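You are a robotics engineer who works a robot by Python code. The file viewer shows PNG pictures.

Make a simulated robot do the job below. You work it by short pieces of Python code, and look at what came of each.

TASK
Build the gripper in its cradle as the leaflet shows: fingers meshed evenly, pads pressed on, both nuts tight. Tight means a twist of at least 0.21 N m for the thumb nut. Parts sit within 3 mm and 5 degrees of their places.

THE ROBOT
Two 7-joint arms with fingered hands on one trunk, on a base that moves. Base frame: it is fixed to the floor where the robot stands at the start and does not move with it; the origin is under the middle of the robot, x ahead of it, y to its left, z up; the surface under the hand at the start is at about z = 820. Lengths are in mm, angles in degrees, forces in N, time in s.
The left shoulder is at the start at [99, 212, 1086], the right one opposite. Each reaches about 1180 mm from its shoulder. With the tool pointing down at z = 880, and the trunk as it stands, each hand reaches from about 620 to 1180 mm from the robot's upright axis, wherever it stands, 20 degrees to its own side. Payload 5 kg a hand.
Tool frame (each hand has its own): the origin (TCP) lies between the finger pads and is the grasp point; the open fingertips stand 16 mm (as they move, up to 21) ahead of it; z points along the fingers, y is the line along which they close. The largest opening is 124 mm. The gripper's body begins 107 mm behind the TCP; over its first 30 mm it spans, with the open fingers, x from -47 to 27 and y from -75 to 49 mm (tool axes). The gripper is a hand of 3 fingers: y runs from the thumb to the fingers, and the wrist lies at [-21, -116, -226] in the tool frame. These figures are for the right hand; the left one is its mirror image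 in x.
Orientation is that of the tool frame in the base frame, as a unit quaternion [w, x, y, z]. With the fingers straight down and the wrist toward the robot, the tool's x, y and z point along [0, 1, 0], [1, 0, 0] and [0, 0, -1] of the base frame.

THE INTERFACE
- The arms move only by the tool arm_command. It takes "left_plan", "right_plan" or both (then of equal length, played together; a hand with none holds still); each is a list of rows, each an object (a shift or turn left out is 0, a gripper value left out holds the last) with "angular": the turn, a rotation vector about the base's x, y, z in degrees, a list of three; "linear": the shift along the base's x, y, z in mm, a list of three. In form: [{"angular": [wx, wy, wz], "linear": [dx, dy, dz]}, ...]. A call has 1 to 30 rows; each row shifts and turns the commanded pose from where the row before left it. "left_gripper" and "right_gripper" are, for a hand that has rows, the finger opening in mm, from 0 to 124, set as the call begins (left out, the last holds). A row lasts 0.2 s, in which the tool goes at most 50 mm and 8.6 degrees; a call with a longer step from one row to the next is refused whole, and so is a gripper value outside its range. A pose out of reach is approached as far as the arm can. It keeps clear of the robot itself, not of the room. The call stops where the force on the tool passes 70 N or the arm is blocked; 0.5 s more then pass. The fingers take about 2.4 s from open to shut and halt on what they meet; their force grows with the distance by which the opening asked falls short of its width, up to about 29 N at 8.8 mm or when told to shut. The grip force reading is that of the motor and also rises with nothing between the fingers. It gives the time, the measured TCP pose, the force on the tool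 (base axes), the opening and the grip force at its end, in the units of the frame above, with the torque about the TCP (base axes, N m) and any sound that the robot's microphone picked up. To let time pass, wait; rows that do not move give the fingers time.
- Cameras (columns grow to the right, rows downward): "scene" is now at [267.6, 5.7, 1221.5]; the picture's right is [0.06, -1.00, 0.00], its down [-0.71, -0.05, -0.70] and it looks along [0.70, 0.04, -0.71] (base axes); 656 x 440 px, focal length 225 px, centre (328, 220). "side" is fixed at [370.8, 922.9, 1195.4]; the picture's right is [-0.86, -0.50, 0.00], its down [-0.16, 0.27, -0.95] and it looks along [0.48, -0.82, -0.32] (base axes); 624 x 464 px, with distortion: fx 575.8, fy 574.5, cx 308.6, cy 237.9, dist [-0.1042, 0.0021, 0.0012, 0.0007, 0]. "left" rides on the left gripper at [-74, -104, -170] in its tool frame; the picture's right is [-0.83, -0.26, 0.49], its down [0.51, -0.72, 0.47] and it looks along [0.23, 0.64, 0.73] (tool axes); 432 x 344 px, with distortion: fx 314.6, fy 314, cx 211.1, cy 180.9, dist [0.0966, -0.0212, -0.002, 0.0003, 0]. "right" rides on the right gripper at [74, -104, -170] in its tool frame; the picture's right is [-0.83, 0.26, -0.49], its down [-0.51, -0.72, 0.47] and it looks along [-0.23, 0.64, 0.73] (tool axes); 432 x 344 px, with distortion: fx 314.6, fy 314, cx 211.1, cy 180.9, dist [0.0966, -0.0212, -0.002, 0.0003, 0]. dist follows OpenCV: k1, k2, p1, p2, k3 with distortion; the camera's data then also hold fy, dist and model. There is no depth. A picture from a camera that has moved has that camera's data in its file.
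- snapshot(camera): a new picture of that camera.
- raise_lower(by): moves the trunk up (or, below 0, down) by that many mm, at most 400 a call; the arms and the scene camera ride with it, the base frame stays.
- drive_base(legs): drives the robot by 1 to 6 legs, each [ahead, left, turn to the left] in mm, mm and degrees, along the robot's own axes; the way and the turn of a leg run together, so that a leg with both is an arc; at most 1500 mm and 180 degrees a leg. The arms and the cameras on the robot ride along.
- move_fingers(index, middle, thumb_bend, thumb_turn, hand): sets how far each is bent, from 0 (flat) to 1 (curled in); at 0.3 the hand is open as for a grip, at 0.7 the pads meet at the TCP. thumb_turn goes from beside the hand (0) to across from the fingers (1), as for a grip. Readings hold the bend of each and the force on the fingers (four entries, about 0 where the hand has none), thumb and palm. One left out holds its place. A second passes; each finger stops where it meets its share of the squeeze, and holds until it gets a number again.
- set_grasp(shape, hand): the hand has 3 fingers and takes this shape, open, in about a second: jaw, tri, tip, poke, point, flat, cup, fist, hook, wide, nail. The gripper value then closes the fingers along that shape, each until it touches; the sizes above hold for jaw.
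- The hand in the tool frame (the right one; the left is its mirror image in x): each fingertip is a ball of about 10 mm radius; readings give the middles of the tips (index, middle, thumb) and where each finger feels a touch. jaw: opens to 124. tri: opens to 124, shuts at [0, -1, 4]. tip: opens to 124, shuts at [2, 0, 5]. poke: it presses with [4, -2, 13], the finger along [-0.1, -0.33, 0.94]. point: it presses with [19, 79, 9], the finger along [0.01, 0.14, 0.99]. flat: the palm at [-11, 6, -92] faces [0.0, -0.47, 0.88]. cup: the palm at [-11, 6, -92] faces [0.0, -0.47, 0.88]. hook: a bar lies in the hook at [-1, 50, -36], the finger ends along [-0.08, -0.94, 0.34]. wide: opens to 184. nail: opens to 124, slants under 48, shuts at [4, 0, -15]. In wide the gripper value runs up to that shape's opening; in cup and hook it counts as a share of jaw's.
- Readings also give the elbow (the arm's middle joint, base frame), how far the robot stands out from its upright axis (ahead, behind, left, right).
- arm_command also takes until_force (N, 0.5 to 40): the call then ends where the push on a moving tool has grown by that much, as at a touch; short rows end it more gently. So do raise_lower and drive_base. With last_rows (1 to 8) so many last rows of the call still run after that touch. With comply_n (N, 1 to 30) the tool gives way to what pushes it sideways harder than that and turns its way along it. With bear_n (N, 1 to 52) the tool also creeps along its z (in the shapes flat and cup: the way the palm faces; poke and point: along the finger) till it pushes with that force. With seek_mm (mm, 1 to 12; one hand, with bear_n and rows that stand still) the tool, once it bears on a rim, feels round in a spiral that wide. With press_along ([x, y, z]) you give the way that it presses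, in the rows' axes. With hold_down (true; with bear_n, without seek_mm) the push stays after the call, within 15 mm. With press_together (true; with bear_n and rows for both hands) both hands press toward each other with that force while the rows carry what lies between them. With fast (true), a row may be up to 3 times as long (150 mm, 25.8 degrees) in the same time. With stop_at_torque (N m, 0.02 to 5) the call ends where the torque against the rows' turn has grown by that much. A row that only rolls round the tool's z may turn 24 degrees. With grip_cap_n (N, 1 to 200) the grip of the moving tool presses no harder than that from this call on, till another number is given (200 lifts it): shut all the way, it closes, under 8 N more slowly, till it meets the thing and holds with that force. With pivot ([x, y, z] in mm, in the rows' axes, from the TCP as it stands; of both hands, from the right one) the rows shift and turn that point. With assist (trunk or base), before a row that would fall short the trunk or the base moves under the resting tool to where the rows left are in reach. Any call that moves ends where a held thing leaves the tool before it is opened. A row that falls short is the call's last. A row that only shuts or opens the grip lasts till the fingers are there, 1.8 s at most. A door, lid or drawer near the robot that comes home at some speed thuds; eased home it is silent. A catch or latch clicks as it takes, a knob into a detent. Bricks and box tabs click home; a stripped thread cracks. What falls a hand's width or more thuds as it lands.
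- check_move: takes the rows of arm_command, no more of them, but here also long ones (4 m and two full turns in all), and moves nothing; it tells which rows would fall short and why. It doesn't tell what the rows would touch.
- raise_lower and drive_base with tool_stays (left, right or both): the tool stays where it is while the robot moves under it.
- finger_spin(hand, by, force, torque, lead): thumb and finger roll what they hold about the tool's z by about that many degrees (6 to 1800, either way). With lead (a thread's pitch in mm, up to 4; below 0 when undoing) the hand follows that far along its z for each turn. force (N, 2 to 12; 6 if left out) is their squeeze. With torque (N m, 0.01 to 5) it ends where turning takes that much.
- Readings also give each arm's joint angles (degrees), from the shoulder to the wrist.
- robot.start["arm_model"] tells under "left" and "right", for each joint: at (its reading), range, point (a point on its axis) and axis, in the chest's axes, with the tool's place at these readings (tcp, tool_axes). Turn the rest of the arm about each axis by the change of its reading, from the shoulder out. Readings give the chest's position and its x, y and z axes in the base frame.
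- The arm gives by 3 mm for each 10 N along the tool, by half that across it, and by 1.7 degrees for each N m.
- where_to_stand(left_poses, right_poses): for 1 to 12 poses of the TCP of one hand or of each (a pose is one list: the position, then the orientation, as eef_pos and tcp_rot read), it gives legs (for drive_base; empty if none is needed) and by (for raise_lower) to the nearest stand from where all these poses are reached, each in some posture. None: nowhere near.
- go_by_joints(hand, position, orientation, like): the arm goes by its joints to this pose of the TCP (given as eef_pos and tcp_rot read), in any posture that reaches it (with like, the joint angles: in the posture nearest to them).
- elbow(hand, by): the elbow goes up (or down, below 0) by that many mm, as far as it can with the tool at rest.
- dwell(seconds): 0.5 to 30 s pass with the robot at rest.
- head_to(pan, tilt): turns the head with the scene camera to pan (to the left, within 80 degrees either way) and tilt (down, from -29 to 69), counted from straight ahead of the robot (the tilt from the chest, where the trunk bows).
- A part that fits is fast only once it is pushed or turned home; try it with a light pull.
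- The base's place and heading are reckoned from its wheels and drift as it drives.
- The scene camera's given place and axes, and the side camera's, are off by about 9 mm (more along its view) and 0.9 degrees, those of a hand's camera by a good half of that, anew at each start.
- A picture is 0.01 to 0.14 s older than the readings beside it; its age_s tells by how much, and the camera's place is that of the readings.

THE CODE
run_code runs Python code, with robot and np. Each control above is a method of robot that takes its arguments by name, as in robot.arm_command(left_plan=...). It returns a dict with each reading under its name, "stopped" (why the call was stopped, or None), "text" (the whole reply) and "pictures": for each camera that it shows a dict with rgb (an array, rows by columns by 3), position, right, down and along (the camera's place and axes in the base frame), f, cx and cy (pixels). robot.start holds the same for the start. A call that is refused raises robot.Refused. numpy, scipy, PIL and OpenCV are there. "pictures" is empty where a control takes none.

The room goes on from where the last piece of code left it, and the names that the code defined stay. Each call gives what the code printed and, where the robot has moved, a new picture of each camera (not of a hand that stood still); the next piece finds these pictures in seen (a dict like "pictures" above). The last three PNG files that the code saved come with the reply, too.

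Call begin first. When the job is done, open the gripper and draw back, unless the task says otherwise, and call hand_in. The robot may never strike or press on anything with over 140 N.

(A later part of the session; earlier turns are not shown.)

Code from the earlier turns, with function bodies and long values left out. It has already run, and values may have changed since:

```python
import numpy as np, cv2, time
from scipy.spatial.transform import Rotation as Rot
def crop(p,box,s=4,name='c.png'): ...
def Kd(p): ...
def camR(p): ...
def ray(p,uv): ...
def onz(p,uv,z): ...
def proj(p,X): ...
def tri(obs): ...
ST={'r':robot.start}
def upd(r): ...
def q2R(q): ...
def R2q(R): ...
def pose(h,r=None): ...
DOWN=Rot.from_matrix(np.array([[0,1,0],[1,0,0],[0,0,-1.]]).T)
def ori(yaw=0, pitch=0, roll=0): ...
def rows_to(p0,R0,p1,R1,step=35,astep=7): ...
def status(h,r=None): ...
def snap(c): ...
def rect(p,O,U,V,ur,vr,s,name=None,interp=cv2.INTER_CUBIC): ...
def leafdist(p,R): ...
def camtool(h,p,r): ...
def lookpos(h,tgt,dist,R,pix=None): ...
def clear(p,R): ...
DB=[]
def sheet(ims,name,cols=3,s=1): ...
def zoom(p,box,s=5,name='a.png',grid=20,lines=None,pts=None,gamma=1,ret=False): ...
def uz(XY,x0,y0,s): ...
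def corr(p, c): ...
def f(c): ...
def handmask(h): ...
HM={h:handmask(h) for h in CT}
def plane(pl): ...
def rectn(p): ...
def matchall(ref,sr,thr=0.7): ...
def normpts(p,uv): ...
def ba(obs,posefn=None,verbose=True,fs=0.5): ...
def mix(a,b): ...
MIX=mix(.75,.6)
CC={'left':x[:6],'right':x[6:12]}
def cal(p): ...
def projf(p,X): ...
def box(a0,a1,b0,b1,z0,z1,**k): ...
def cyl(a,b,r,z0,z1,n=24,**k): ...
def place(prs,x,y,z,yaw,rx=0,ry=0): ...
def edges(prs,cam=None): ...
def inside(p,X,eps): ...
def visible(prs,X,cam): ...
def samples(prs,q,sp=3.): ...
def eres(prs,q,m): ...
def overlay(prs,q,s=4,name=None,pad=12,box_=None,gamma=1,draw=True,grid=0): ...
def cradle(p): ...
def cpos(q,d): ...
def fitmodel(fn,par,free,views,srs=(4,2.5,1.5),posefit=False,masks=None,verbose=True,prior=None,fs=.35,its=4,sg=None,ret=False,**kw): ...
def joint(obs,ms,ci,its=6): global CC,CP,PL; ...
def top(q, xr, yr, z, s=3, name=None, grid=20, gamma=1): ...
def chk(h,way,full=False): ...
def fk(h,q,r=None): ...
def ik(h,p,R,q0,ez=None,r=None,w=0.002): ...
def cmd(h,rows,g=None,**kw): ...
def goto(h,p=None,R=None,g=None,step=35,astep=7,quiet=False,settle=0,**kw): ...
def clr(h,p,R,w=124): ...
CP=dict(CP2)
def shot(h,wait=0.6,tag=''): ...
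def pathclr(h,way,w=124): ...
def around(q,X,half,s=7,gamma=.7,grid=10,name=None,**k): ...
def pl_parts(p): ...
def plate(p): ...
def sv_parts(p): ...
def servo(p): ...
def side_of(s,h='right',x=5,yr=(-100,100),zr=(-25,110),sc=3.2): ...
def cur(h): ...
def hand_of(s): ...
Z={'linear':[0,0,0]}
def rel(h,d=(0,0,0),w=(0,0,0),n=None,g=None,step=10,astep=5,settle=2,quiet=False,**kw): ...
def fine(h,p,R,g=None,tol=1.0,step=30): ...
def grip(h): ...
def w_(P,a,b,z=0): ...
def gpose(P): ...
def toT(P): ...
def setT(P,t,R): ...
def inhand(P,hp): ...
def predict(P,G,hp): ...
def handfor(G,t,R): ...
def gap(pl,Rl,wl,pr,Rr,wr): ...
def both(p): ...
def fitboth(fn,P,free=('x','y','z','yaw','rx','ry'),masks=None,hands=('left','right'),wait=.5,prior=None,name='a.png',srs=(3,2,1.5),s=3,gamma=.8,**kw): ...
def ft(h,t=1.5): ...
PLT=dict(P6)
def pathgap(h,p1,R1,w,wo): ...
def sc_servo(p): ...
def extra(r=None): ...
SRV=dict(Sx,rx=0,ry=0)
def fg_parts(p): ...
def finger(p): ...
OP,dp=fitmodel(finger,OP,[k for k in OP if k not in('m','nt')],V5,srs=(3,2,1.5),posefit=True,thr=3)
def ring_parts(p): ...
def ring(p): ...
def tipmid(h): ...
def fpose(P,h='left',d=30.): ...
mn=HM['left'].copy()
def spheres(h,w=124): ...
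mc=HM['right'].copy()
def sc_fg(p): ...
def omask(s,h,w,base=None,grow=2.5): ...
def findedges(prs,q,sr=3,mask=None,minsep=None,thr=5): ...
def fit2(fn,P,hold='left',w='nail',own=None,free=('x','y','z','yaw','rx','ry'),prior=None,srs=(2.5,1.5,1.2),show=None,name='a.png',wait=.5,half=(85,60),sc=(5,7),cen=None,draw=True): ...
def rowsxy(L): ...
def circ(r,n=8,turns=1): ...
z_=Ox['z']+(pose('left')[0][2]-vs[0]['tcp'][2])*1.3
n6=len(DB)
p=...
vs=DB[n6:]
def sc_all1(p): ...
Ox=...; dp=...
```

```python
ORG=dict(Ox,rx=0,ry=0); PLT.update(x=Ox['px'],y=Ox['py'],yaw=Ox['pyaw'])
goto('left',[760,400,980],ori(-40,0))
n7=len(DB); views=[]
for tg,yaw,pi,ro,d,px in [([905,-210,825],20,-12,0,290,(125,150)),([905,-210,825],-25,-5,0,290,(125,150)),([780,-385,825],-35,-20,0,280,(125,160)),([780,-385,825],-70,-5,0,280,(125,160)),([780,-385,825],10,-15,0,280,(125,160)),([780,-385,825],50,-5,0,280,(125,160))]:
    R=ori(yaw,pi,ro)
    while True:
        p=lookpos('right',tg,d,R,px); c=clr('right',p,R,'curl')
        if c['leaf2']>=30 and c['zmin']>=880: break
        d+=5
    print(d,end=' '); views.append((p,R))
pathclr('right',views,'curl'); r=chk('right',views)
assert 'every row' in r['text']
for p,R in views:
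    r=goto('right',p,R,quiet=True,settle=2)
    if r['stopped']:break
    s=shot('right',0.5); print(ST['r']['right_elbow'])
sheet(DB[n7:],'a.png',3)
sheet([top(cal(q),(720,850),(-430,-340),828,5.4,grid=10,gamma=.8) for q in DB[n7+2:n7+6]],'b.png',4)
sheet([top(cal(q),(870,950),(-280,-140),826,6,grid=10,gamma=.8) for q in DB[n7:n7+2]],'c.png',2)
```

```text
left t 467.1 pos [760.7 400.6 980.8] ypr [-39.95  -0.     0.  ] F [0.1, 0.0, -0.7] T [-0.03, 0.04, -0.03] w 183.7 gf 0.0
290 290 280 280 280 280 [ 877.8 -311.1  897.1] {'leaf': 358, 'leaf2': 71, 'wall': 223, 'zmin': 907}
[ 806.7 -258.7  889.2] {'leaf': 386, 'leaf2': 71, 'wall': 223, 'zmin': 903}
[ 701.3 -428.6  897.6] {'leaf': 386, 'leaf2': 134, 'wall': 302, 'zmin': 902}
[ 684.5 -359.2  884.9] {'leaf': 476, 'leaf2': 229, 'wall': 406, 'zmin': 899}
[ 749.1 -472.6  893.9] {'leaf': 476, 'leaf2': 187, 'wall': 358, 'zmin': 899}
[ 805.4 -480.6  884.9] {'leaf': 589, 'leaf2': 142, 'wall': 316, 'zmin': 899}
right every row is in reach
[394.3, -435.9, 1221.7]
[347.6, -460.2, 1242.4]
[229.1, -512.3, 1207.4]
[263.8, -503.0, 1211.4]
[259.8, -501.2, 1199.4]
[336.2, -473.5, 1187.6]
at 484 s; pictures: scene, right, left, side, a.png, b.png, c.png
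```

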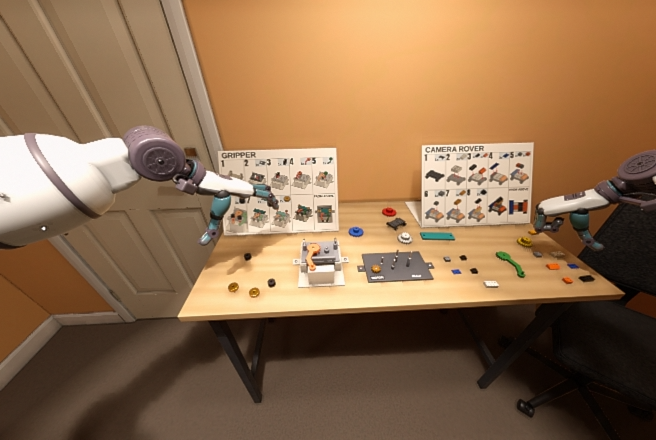

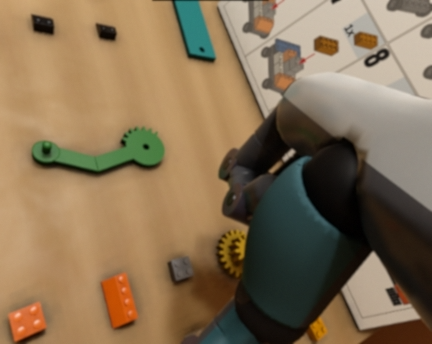

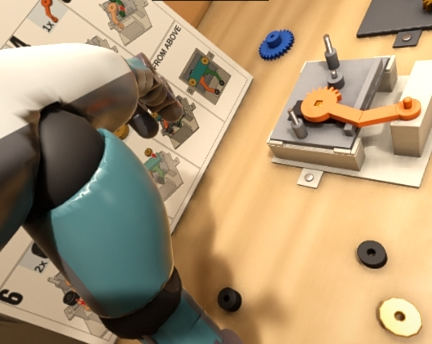

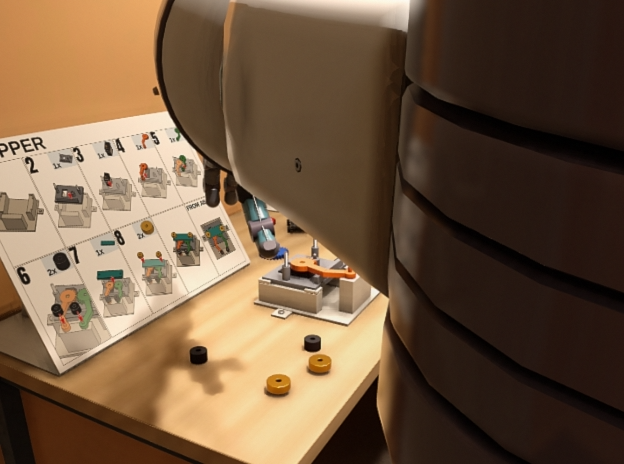

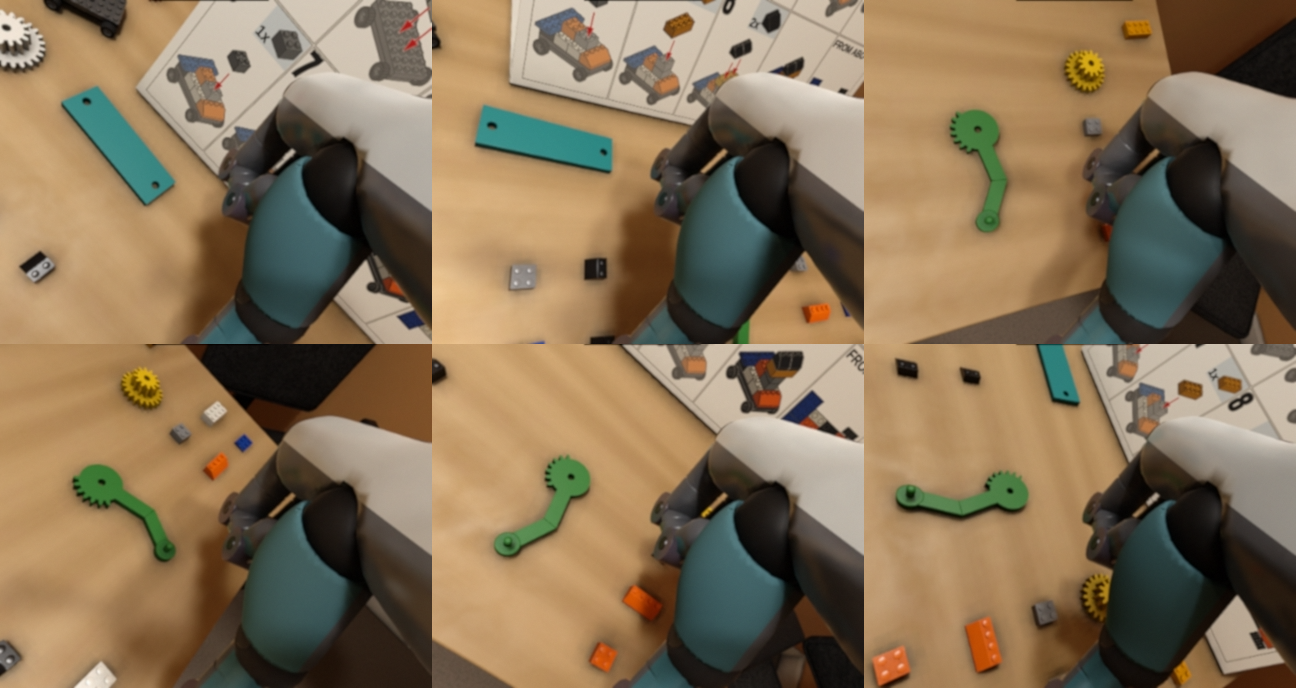

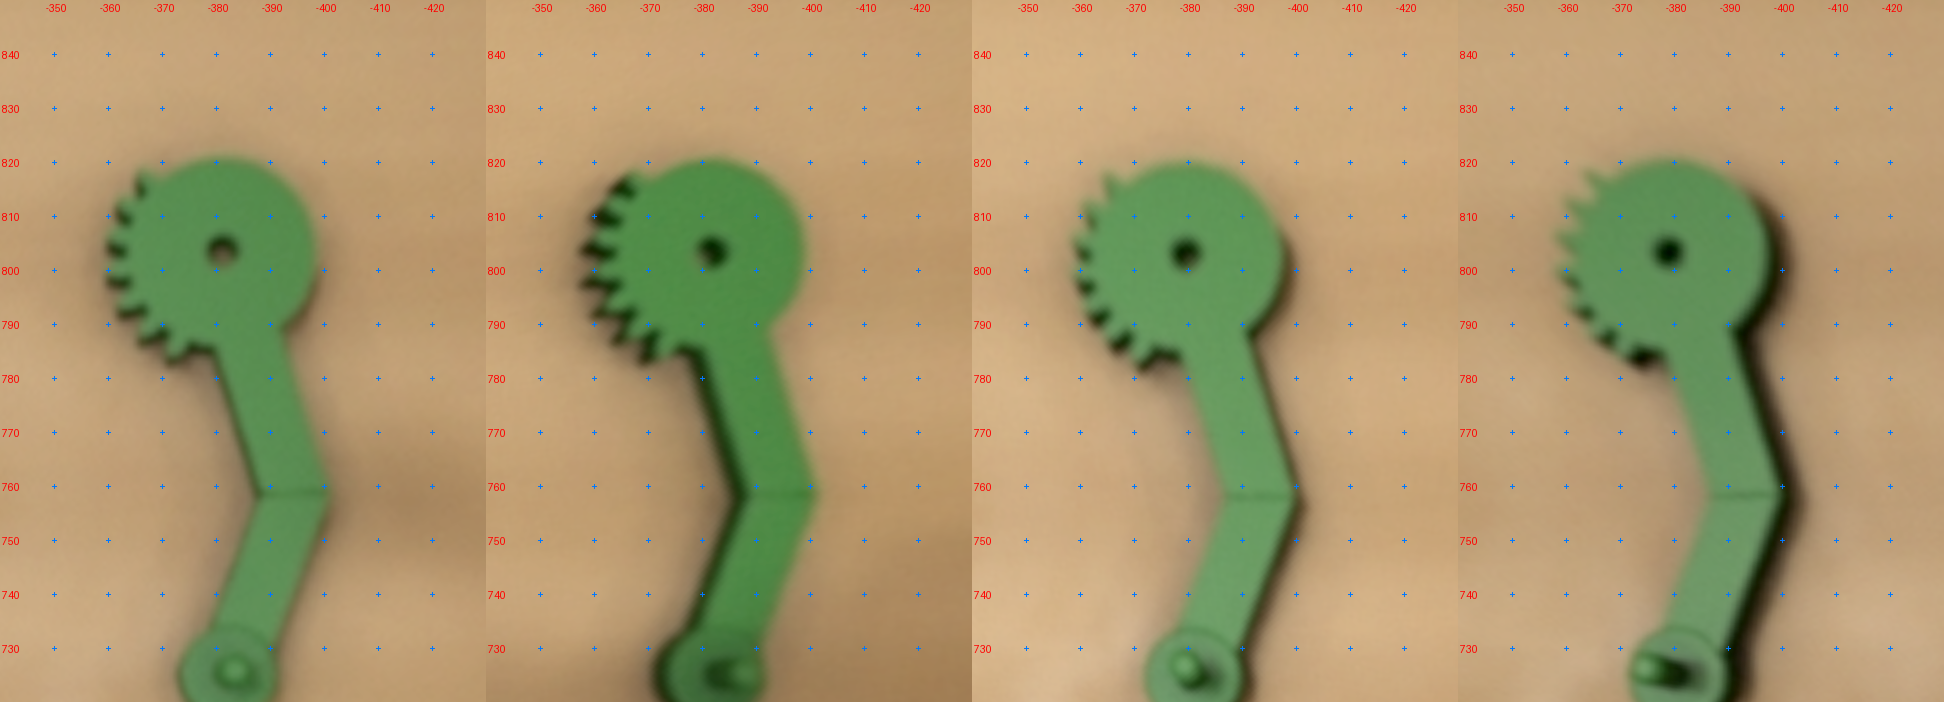

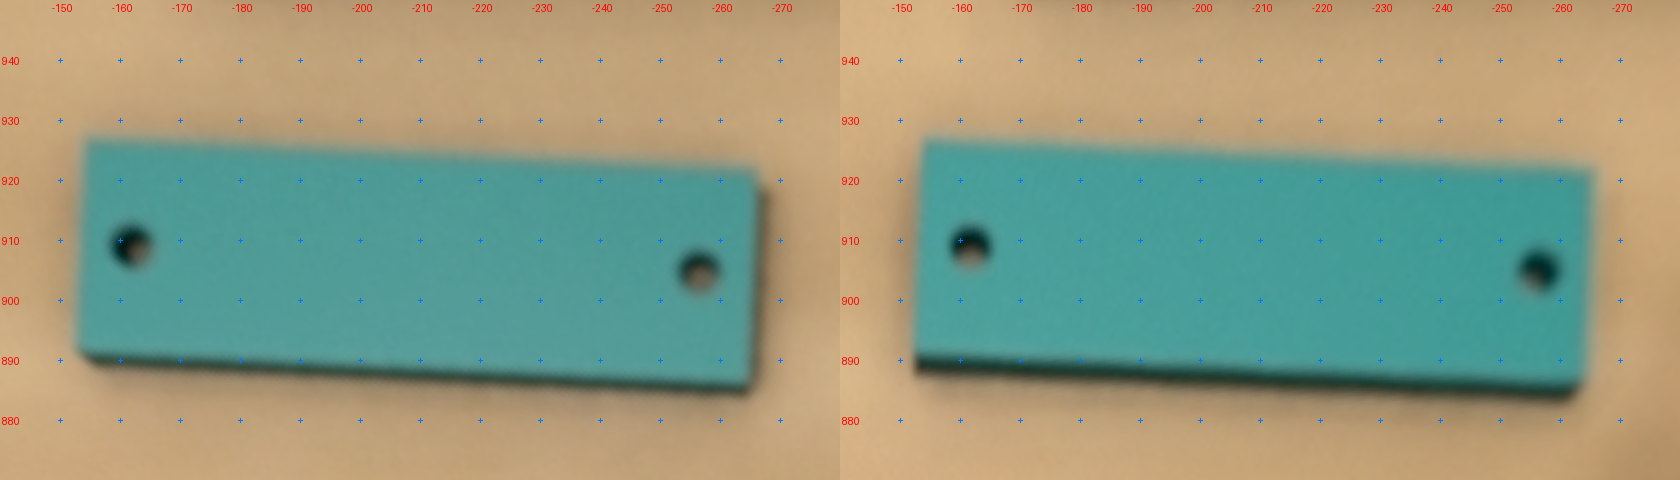

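```python
GP=dict(OP,m=-1,x=803.4,y=-380,z=821,yaw=0.7,ph=-9,hs=2.8)
V7=DB[n7+2:n7+6]
GP,dp=fitmodel(finger,GP,['x','y','z','yaw','ph'],V7,srs=(3,2,1.5),posefit=True,thr=3,masks=[mc]*4,minsep=2.5); print(dp)
def cv_parts(p): return [box(-p['A'],p['A'],-p['W'],p['W'],0,p['t'])]+[cyl(0,s*p['hb'],p['hr'],0,p['t'],n=12,hole=True,use='t') for s in(1,-1)]
def cover(p): return place(cv_parts(p),p['x'],p['y'],p['z'],p['yaw'],p.get('rx',0),p.get('ry',0))
CV=dict(x=906.8,y=-209.3,z=821,yaw=-2.5,A=18,W=56,t=5,hb=47.2,hr=3.5)
CV,_=fitmodel(cover,CV,list(CV),DB[n7:n7+2],srs=(3,2,1.5),posefit=True,masks=[mc]*2,minsep=2.5)
c,yw=fpose(GP); print(c,yw)
goto('right',[790,-420,930],ori(80,0))
upd(robot.set_grasp(shape='nail',hand='right')); cmd('right',[Z]*6,23); r=upd(robot.dwell(seconds=1.5)); grip('right')
Rg=ori(yw); pg=c-Rg.apply(tipmid('right')*[1,1,0]); pg[2]=815; print(pg)
r=chk('right',[(pg+[0,0,40],Rg),(pg,Rg),(pg+[0,0,110],Rg),([760,180,925],ori(yw+2)),([760,180,868],ori(yw+2))])
assert 'every row' in r['text']
fine('right',pg+[0,0,30],Rg)
s=shot('right',.5); print(s['r']['right_elbow'])
overlay(finger(GP),cal(s),5,'a.png',pad=40,grid=20);
```

```text
x=802.99(0.34) y=-380.37(0.34) z=821.06(0.49) yaw=0.74(0.11) ph=-8.70(0.45)
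 n [91, 148, 111, 122] med [0.21 0.29 0.25 0.19]
[[-0.02 -0.04 -0.01 -0.26  0.21 -0.18]
 [-0.04 -0.05 -0.   -0.37  0.41 -0.34]
 [-0.01  0.07 -0.01  0.55  0.18 -0.03]
 [-0.06  0.02 -0.02  0.13  0.45  0.05]]
x=906.92(1.12) y=-209.10(0.48) z=819.34(2.04) yaw=-2.58(0.11) A=18.07(0.15) W=56.27(0.43) t=5.85(0.27) hb=47.42(0.38) hr=3.27(0.12)
 n [80, 177] med [0.08 0.07]
[ 774.31 -389.19  821.06] 107.0809482558609
right t 485.3 pos [ 789.  -421.2  929.2] ypr [80.13 -0.11 -0.01] F [0.2, 0.6, 0.3] T [0.0, 0.02, -0.04] w 94.1 gf 0.0
right w 20.1 gf 0.1 ff [0.0, 0.0, 0.0, 0.1, 0.1, 0.0] tips [[5.1, 21.7, -13.8], [-14.2, -4.6, -56.3], [3.1, -22.2, -15.7]] []
[ 778.16 -387.74  815.  ]
right every row is in reach
right t 493.8 pos [ 776.3 -388.2  844.8] ypr [107.61   0.29  -0.39] F [0.0, 0.5, -0.7] T [0.02, -0.06, 0.01] w 20.1 gf 0.0
[401.0, -432.6, 1158.4]
at 494 s; pictures: scene, right, side, a.png
```

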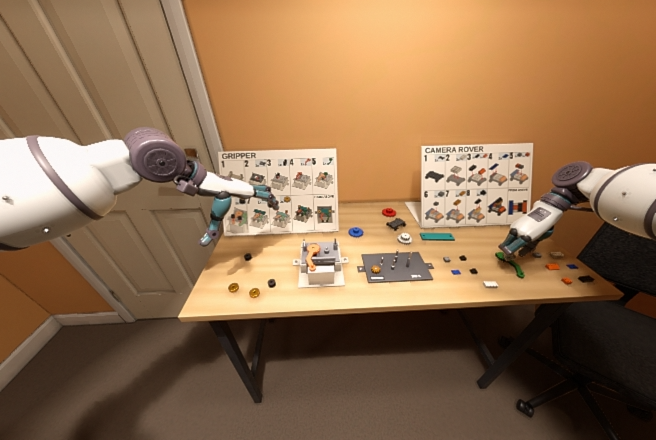

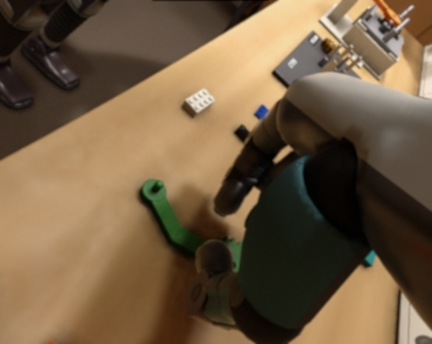

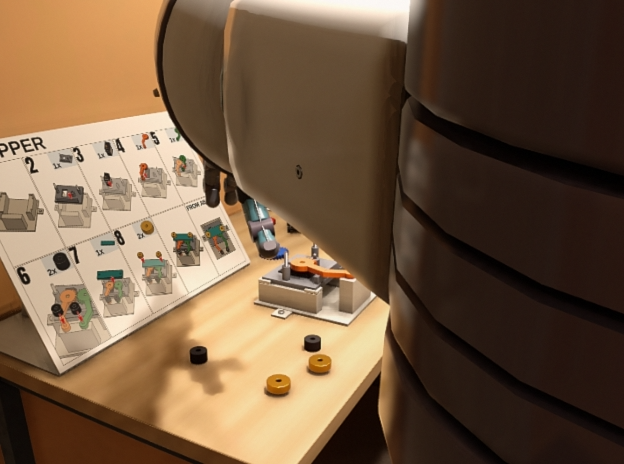

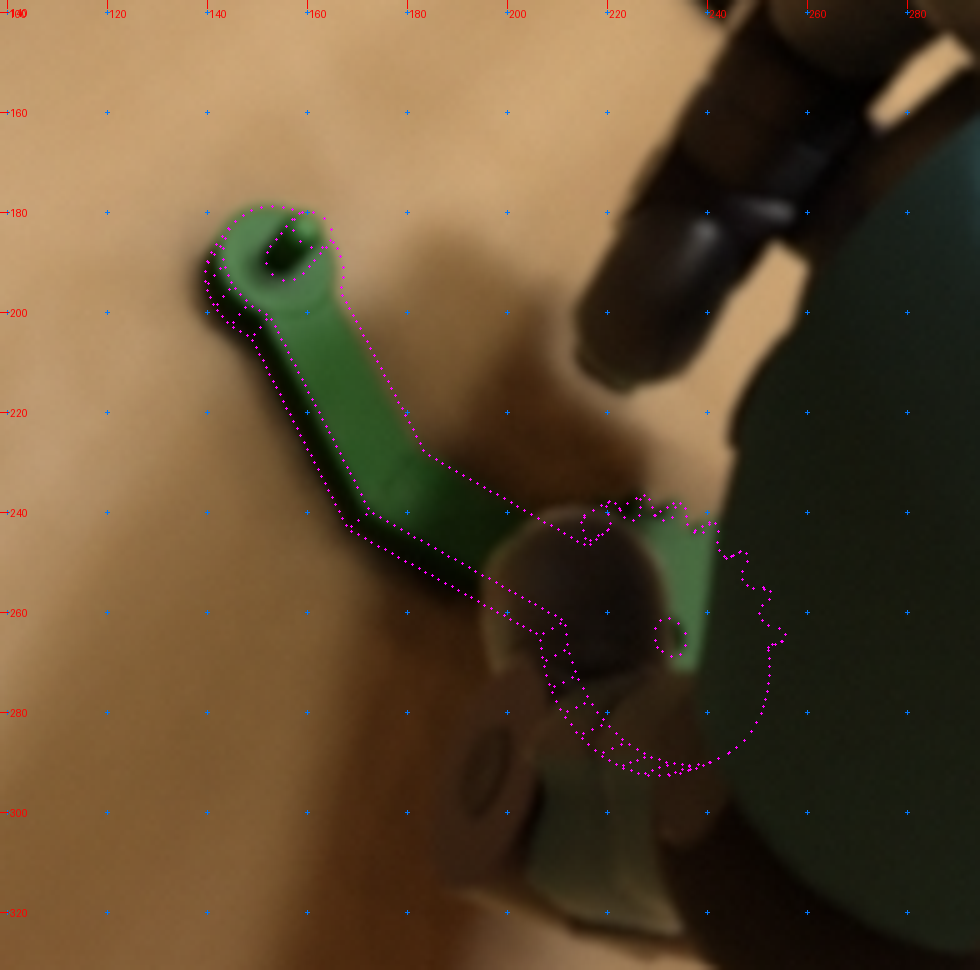

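```python
mnr=HM['right'].copy(); cv2.fillPoly(mnr,[np.array([(260,130),(222,165),(208,205),(210,232),(192,245),(190,270),(180,285),(180,325),(260,344),(300,200)],'i4')],0)
t,R=hand_of(s); rel('right',pg+[0,0,5]-t,(Rg*R.inv()).as_rotvec(degrees=True),step=6,settle=2)
s=shot('right',.5)
G2,_=fitmodel(finger,GP,['x','y'],[s],srs=(2.5,1.5),masks=[mnr],thr=3,minsep=2.5); t,R=hand_of(s); d=(pg-t+[G2['x']-GP['x'],G2['y']-GP['y'],0])*[1,1,0]; print(d)
if np.abs(d).max()>.9: rel('right',d,n=1)
r=cmd('right',[Z]*8,bear_n=3); status('right'); grip('right')
r=cmd('right',[Z]*10,0,grip_cap_n=5,bear_n=3); status('right'); grip('right'); extra()
rel('right',[0,0,8],n=2,settle=3); grip('right')
s=shot('right',.5)
G3,_=fitmodel(finger,dict(G2,z=GP['z']+6,rx=0,ry=0),['x','y','z','yaw','rx','ry'],[s],srs=(5,3,2,1.5),masks=[mnr],thr=3,minsep=2.5,prior=dict(x=2,y=2,z=1.5,yaw=3,rx=5,ry=3)); overlay(finger(G3),cal(s),5,'a.png',pad=30,gamma=.7);
```

```text
right t 495.8 pos [ 779.4 -386.6  820.1] ypr [107.14  -0.34   0.05] F [-0.5, 0.4, 0.5] T [0.01, 0.0, -0.02] w 20.1 gf 0.1
x=802.76(0.16) y=-380.30(0.09)
 n [78] med [0.24]
[-0.95 -0.92 -0.  ]
right t 497.0 pos [ 777.8 -387.9  820.4] ypr [107.13  -0.36  -0.06] F [0.3, 0.4, -0.1] T [0.03, 0.01, 0.01] w 20.1 gf 0.1
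right t 498.8 pos [ 778.4 -387.4  815. ] ypr [107.14  -0.24  -0.08] F [0.2, 0.2, 3.7] T [0.02, 0.04, -0.02] w 20.8 gf 0.1
right w 20.8 gf 0.1 ff [3.7, 0.0, 0.0, 0.0, 0.1, 0.0] tips [[5.4, 21.6, -15.0], [-14.2, -4.6, -56.3], [3.1, -22.2, -15.7]] ['right_touch: [[10.7, 15.4, -5.3], -, -]']
right t 501.8 pos [ 777.6 -388.9  814.4] ypr [107.14  -0.34   0.05] F [0.5, 0.1, 2.4] T [0.02, 0.04, 0.03] w 8.6 gf 5.4
right w 8.6 gf 5.4 ff [5.5, 0.0, 0.0, 0.0, 4.5, 0.0] tips [[5.8, 12.5, -14.8], [-13.4, -2.5, -68.7], [3.2, -15.2, -16.8]] ['right_touch: [[5.6, 7.3, -8.4], -, [2.9, -6.1, -12.7]]']
[]
right t 502.9 pos [ 777.3 -388.2  820.7] ypr [107.13  -0.36  -0.06] F [-0.5, -0.1, -0.1] T [-0.01, 0.01, 0.0] w 8.2 gf 4.8
right w 8.2 gf 4.8 ff [3.0, 0.0, 0.0, 0.1, 3.0, 0.1] tips [[5.8, 12.5, -14.8], [-13.4, -2.5, -68.7], [3.2, -15.2, -16.8]] ['right_touch: [[4.2, 6.5, -10.7], -, [3.3, -6.1, -12.2]]']
x=801.39(0.25) y=-379.80(0.93) z=827.02(1.16) yaw=2.78(0.89) rx=-2.01(1.09) ry=-1.28(1.03)
 n [77] med [0.24]
at 503 s; pictures: scene, right, side, a.png
```

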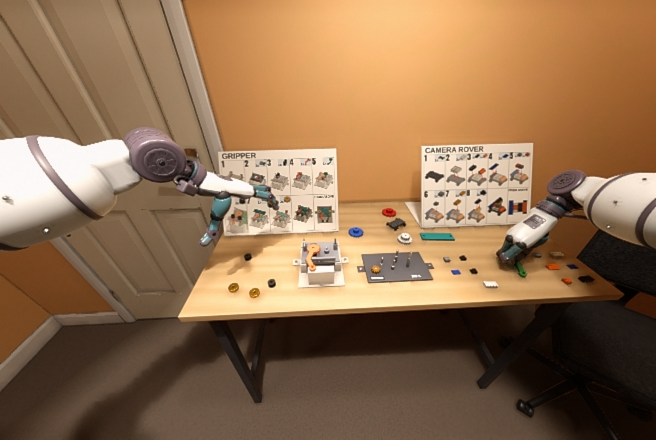

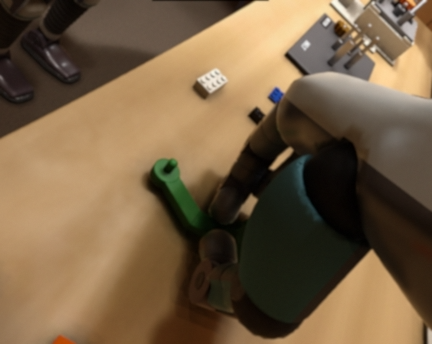

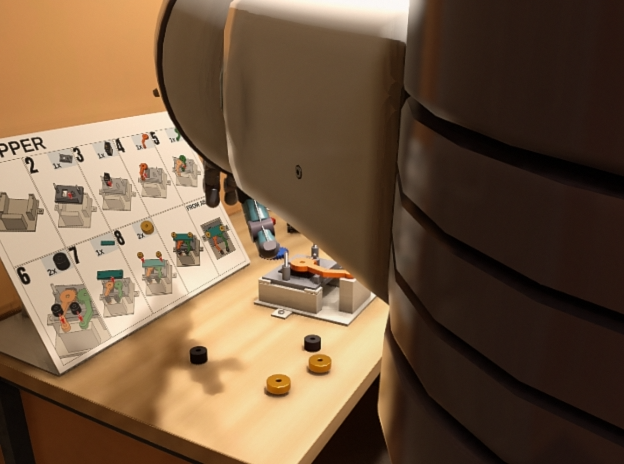

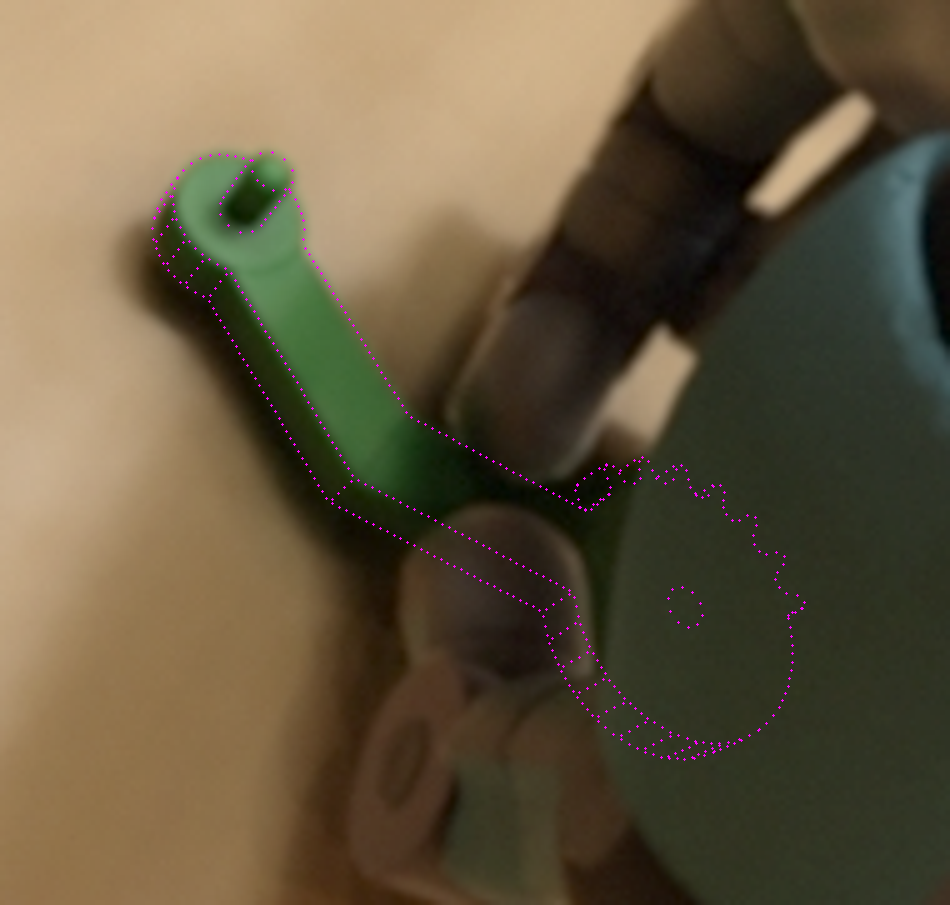

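```python
G=inhand(G3,hand_of(s)); print(G[0])
boss=w_(PLT,PLT['ba'],PLT['bb'],PLT['bz']); print(boss)
Rp=Rot.from_euler('z',PLT['yaw']+0.8,degrees=True)
ph,Rh=handfor(G,boss+[0,0,8+18],Rp); print(ph,(Rh*DOWN.inv()).as_euler('ZYX',degrees=True))
upd(robot.move_fingers(index=1,middle=1,hand='left'))
rel('right',[0,0,105],step=10,settle=0); grip('right')
goto('right',ph*[1,1,0]+[0,0,925],Rh,step=20,settle=3); grip('right')
fine('right',ph,Rh,step=8); grip('right'); print(ST['r']['left_bend'])
for yw,pi in((-115,5),(-125,5),(-135,0)):
    R=ori(yw,pi); p=lookpos('left',boss+[0,5,8],300,R,(290,170)); print(yw,p,gap(p,R,'curl',ph-[0,0,15],Rh,'nail'),pathgap('left',p,R,'curl','nail'),clr('left',p,R,'curl'))
```

```text
[-25.66   0.85  -6.28]
[787.33 185.13 875.9 ]
[763.01 176.68 895.92] [107.74  -1.96   0.72]
right t 507.5 pos [ 777.5 -387.3  925.7] ypr [107.02  -0.19   0.26] F [0.7, 0.1, -0.5] T [0.0, -0.01, 0.01] w 8.2 gf 5.3
right w 8.2 gf 5.3 ff [3.0, 0.0, 0.0, 0.0, 3.0, 0.1] tips [[5.8, 12.5, -14.8], [-13.4, -2.5, -68.7], [3.2, -15.2, -16.8]] ['right_touch: [[3.8, 5.9, -10.4], -, [3.0, -7.8, -13.3]]']
right t 515.0 pos [763.9 174.  924.7] ypr [107.01   2.25   0.36] F [0.4, -0.1, 0.5] T [0.04, 0.04, 0.0] w 5.5 gf 5.0
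right w 5.5 gf 5.0 ff [4.0, 0.0, 0.1, 0.1, 3.9, 0.1] tips [[5.9, 13.4, -15.2], [-13.4, -2.5, -68.7], [3.8, -14.5, -15.5]] ['right_touch: [[2.0, 4.3, -8.7], -, [3.1, -7.2, -11.1]]']
right t 518.4 pos [761.8 176.4 894.3] ypr [107.6    1.73   0.66] F [-0.1, 0.3, -0.4] T [0.01, -0.01, 0.02] w 5.5 gf 5.0
right w 5.5 gf 5.0 ff [3.7, 0.1, 0.0, 0.1, 3.9, 0.0] tips [[5.9, 13.4, -15.2], [-13.4, -2.5, -68.7], [3.8, -14.5, -15.5]] ['right_touch: [[3.5, 5.2, -8.9], -, [3.4, -7.5, -11.0]]']
[1.0, 1.0, 0.0, 1.0]
-115 [884.72 229.11 951.18] 45.4604887046591 45.22670612608893 {'leaf': 61, 'leaf2': 371, 'wall': 116, 'zmin': 951}
-125 [890.01 211.61 951.18] 36.23455511106282 39.878851331247304 {'leaf': 44, 'leaf2': 355, 'wall': 94, 'zmin': 951}
-135 [887.83 189.1  957.59] 13.9578306779064 19.796315645390038 {'leaf': 44, 'leaf2': 338, 'wall': 97, 'zmin': 966}
at 518 s; pictures: scene, right, left, side
```

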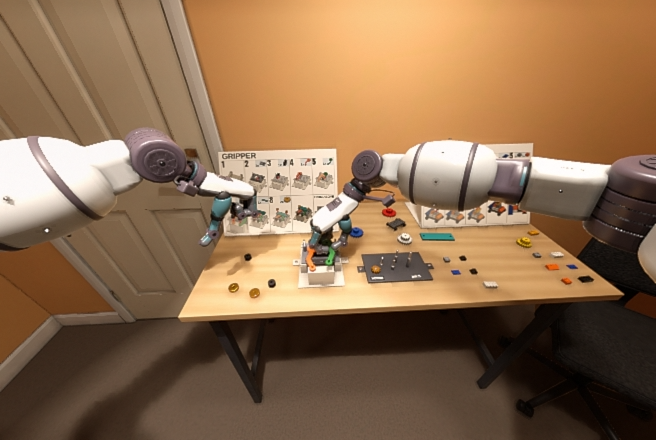

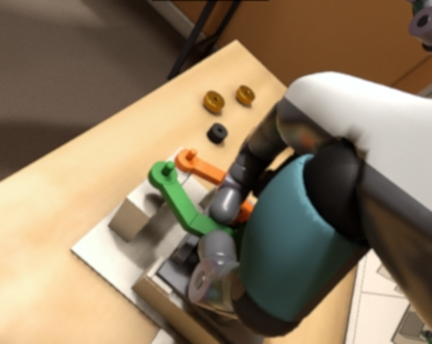

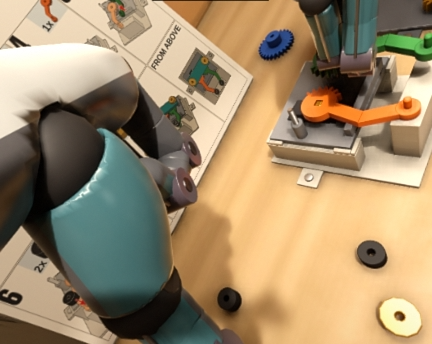

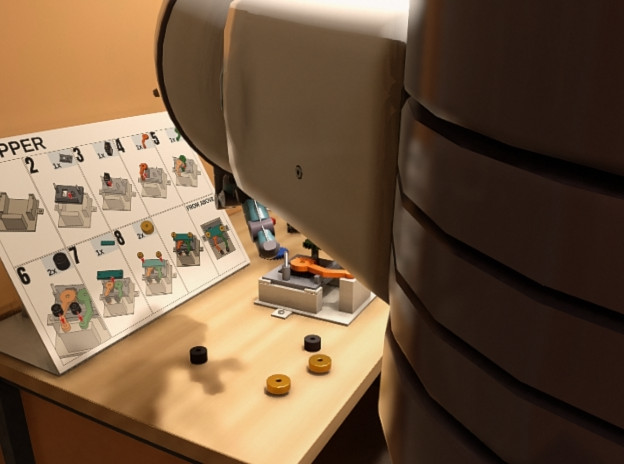

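```python
R=ori(-117,5); p=lookpos('left',boss+[0,5,8],300,R,(290,170))
goto('left',[840,330,975],ori(-90,3)); goto('left',p,R,step=20,settle=2); grip('right')
def sc_g(p): return cradle(CP)+plate(PLT)+servo(SRV)+finger(ORG)+finger(p)
s=shot('right',0); Gx=predict(G3,G,hand_of(s))
Gx,vs=fit2(sc_g,dict(Gx,z=Gx['z']-1.5),hold='right',own=mnr,srs=(4,2.5,1.5),cen=[765,190,890],half=(85,65),sc=(5,7),prior=dict(x=2,y=2,z=2,yaw=2,rx=5,ry=3)); print(boss,inhand(Gx,hand_of(vs[0]))[0])
```

```text
left t 520.5 pos [840.8 328.9 974.7] ypr [-90.23   3.32   0.01] F [-0.8, 0.2, -0.1] T [-0.04, -0.03, 0.0] w 94.3 gf 0.1
left t 522.4 pos [884.2 225.8 949.6] ypr [-117.09    5.     -0.21] F [-0.5, 0.9, 0.2] T [-0.02, -0.01, -0.04] w 94.3 gf 0.0
right w 5.5 gf 4.8 ff [3.9, 0.0, 0.0, 0.0, 3.9, 0.0] tips [[5.9, 13.4, -15.2], [-13.4, -2.5, -68.7], [3.8, -14.5, -15.5]] ['right_touch: [[2.8, 4.8, -9.1], -, [3.1, -6.7, -10.7]]']
x=785.48(0.19) y=184.73(0.30) z=898.94(0.29) yaw=3.66(0.57) rx=1.11(0.75) ry=-1.63(0.63)
 n [266, 707] med [0.29 0.25]
[787.33 185.13 875.9 ] [-25.36   0.72  -4.52]
at 523 s; pictures: scene, left, side, a.png
```

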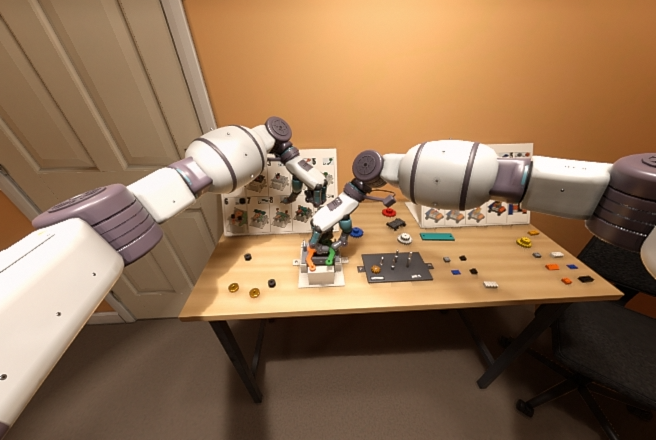

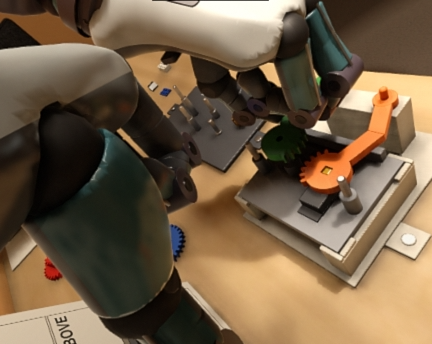

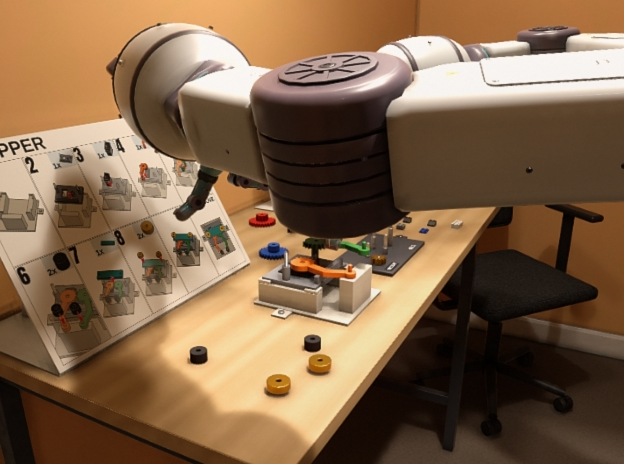

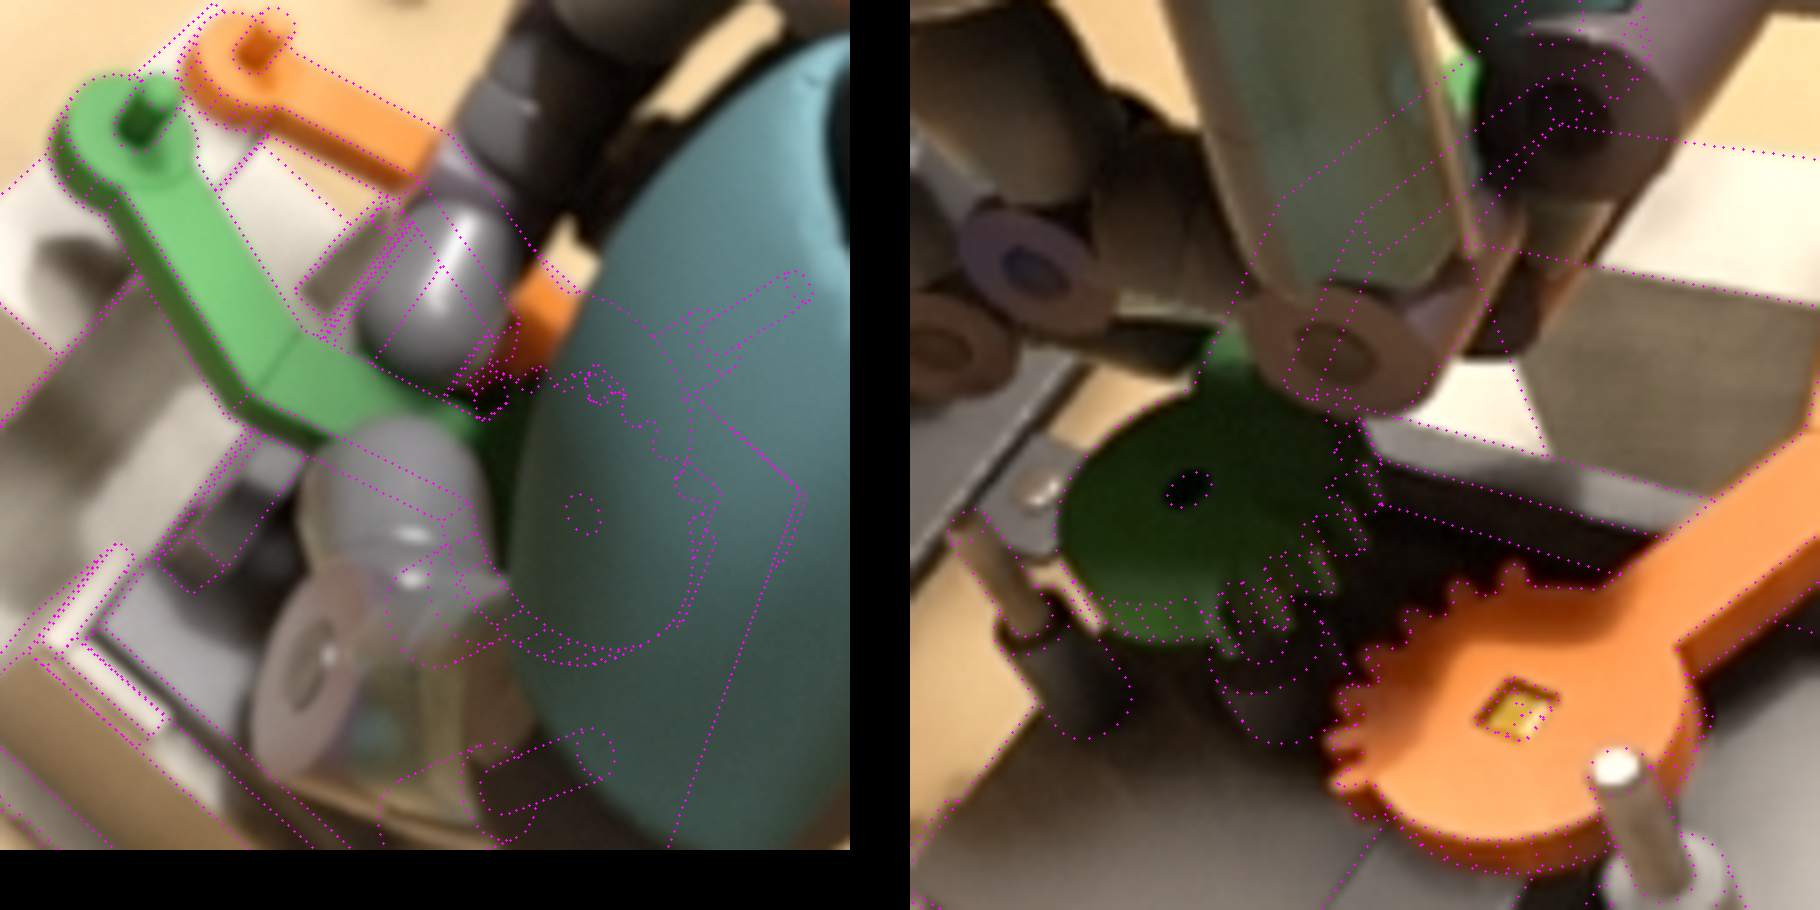

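```python
def steer(h,P,hp,t,Rt,step=3,settle=2,**kw):
    # move the hand so that the held part P goes to (t,Rt)
    G_=inhand(P,hp); ph,Rh=handfor(G_,t,Rt); d=ph-hp[0]; w=(Rh*hp[1].inv()).as_rotvec(degrees=True)
    r=rel(h,d,w,step=step,settle=settle,**kw); return setT(P,np.array(t,float),Rt)
def hp_of(s): 
    q=cal(s); q0=corr(MIX(s),CC[s['h']]); t,R=hand_of(s)
    dR=Rot.from_matrix(camR(q)@camR(q0).T); return q['position']+dR.apply(t-q0['position']),dR*R
Gx=steer('right',Gx,hp_of(vs[0]),boss+[0,0,11.5],Rp)
Gx,vs=fit2(sc_g,Gx,hold='right',own=mnr,srs=(3,2,1.5),cen=[775,195,885],half=(85,55),sc=(5,8),prior=dict(x=2,y=2,z=2,yaw=2,rx=3,ry=3)); print(boss); grip('right')
```

```text
right t 524.1 pos [762.5 178.9 884.1] ypr [107.47   1.29   2.35] F [0.7, -0.1, 0.1] T [0.03, 0.04, 0.01] w 5.5 gf 5.2
x=787.25(0.18) y=185.19(0.31) z=887.38(0.30) yaw=3.20(0.57) rx=-0.62(0.75) ry=-0.17(0.64)
 n [273, 659] med [0.28 0.26]
[787.33 185.13 875.9 ]
right w 5.6 gf 5.4 ff [4.5, 0.0, 0.0, 0.0, 4.4, 0.0] tips [[5.9, 13.4, -15.2], [-13.4, -2.5, -68.7], [3.8, -14.5, -15.5]] ['right_touch: [[3.1, 5.1, -9.2], -, [2.1, -6.1, -11.0]]']
at 525 s; pictures: scene, right, side, a.png
```

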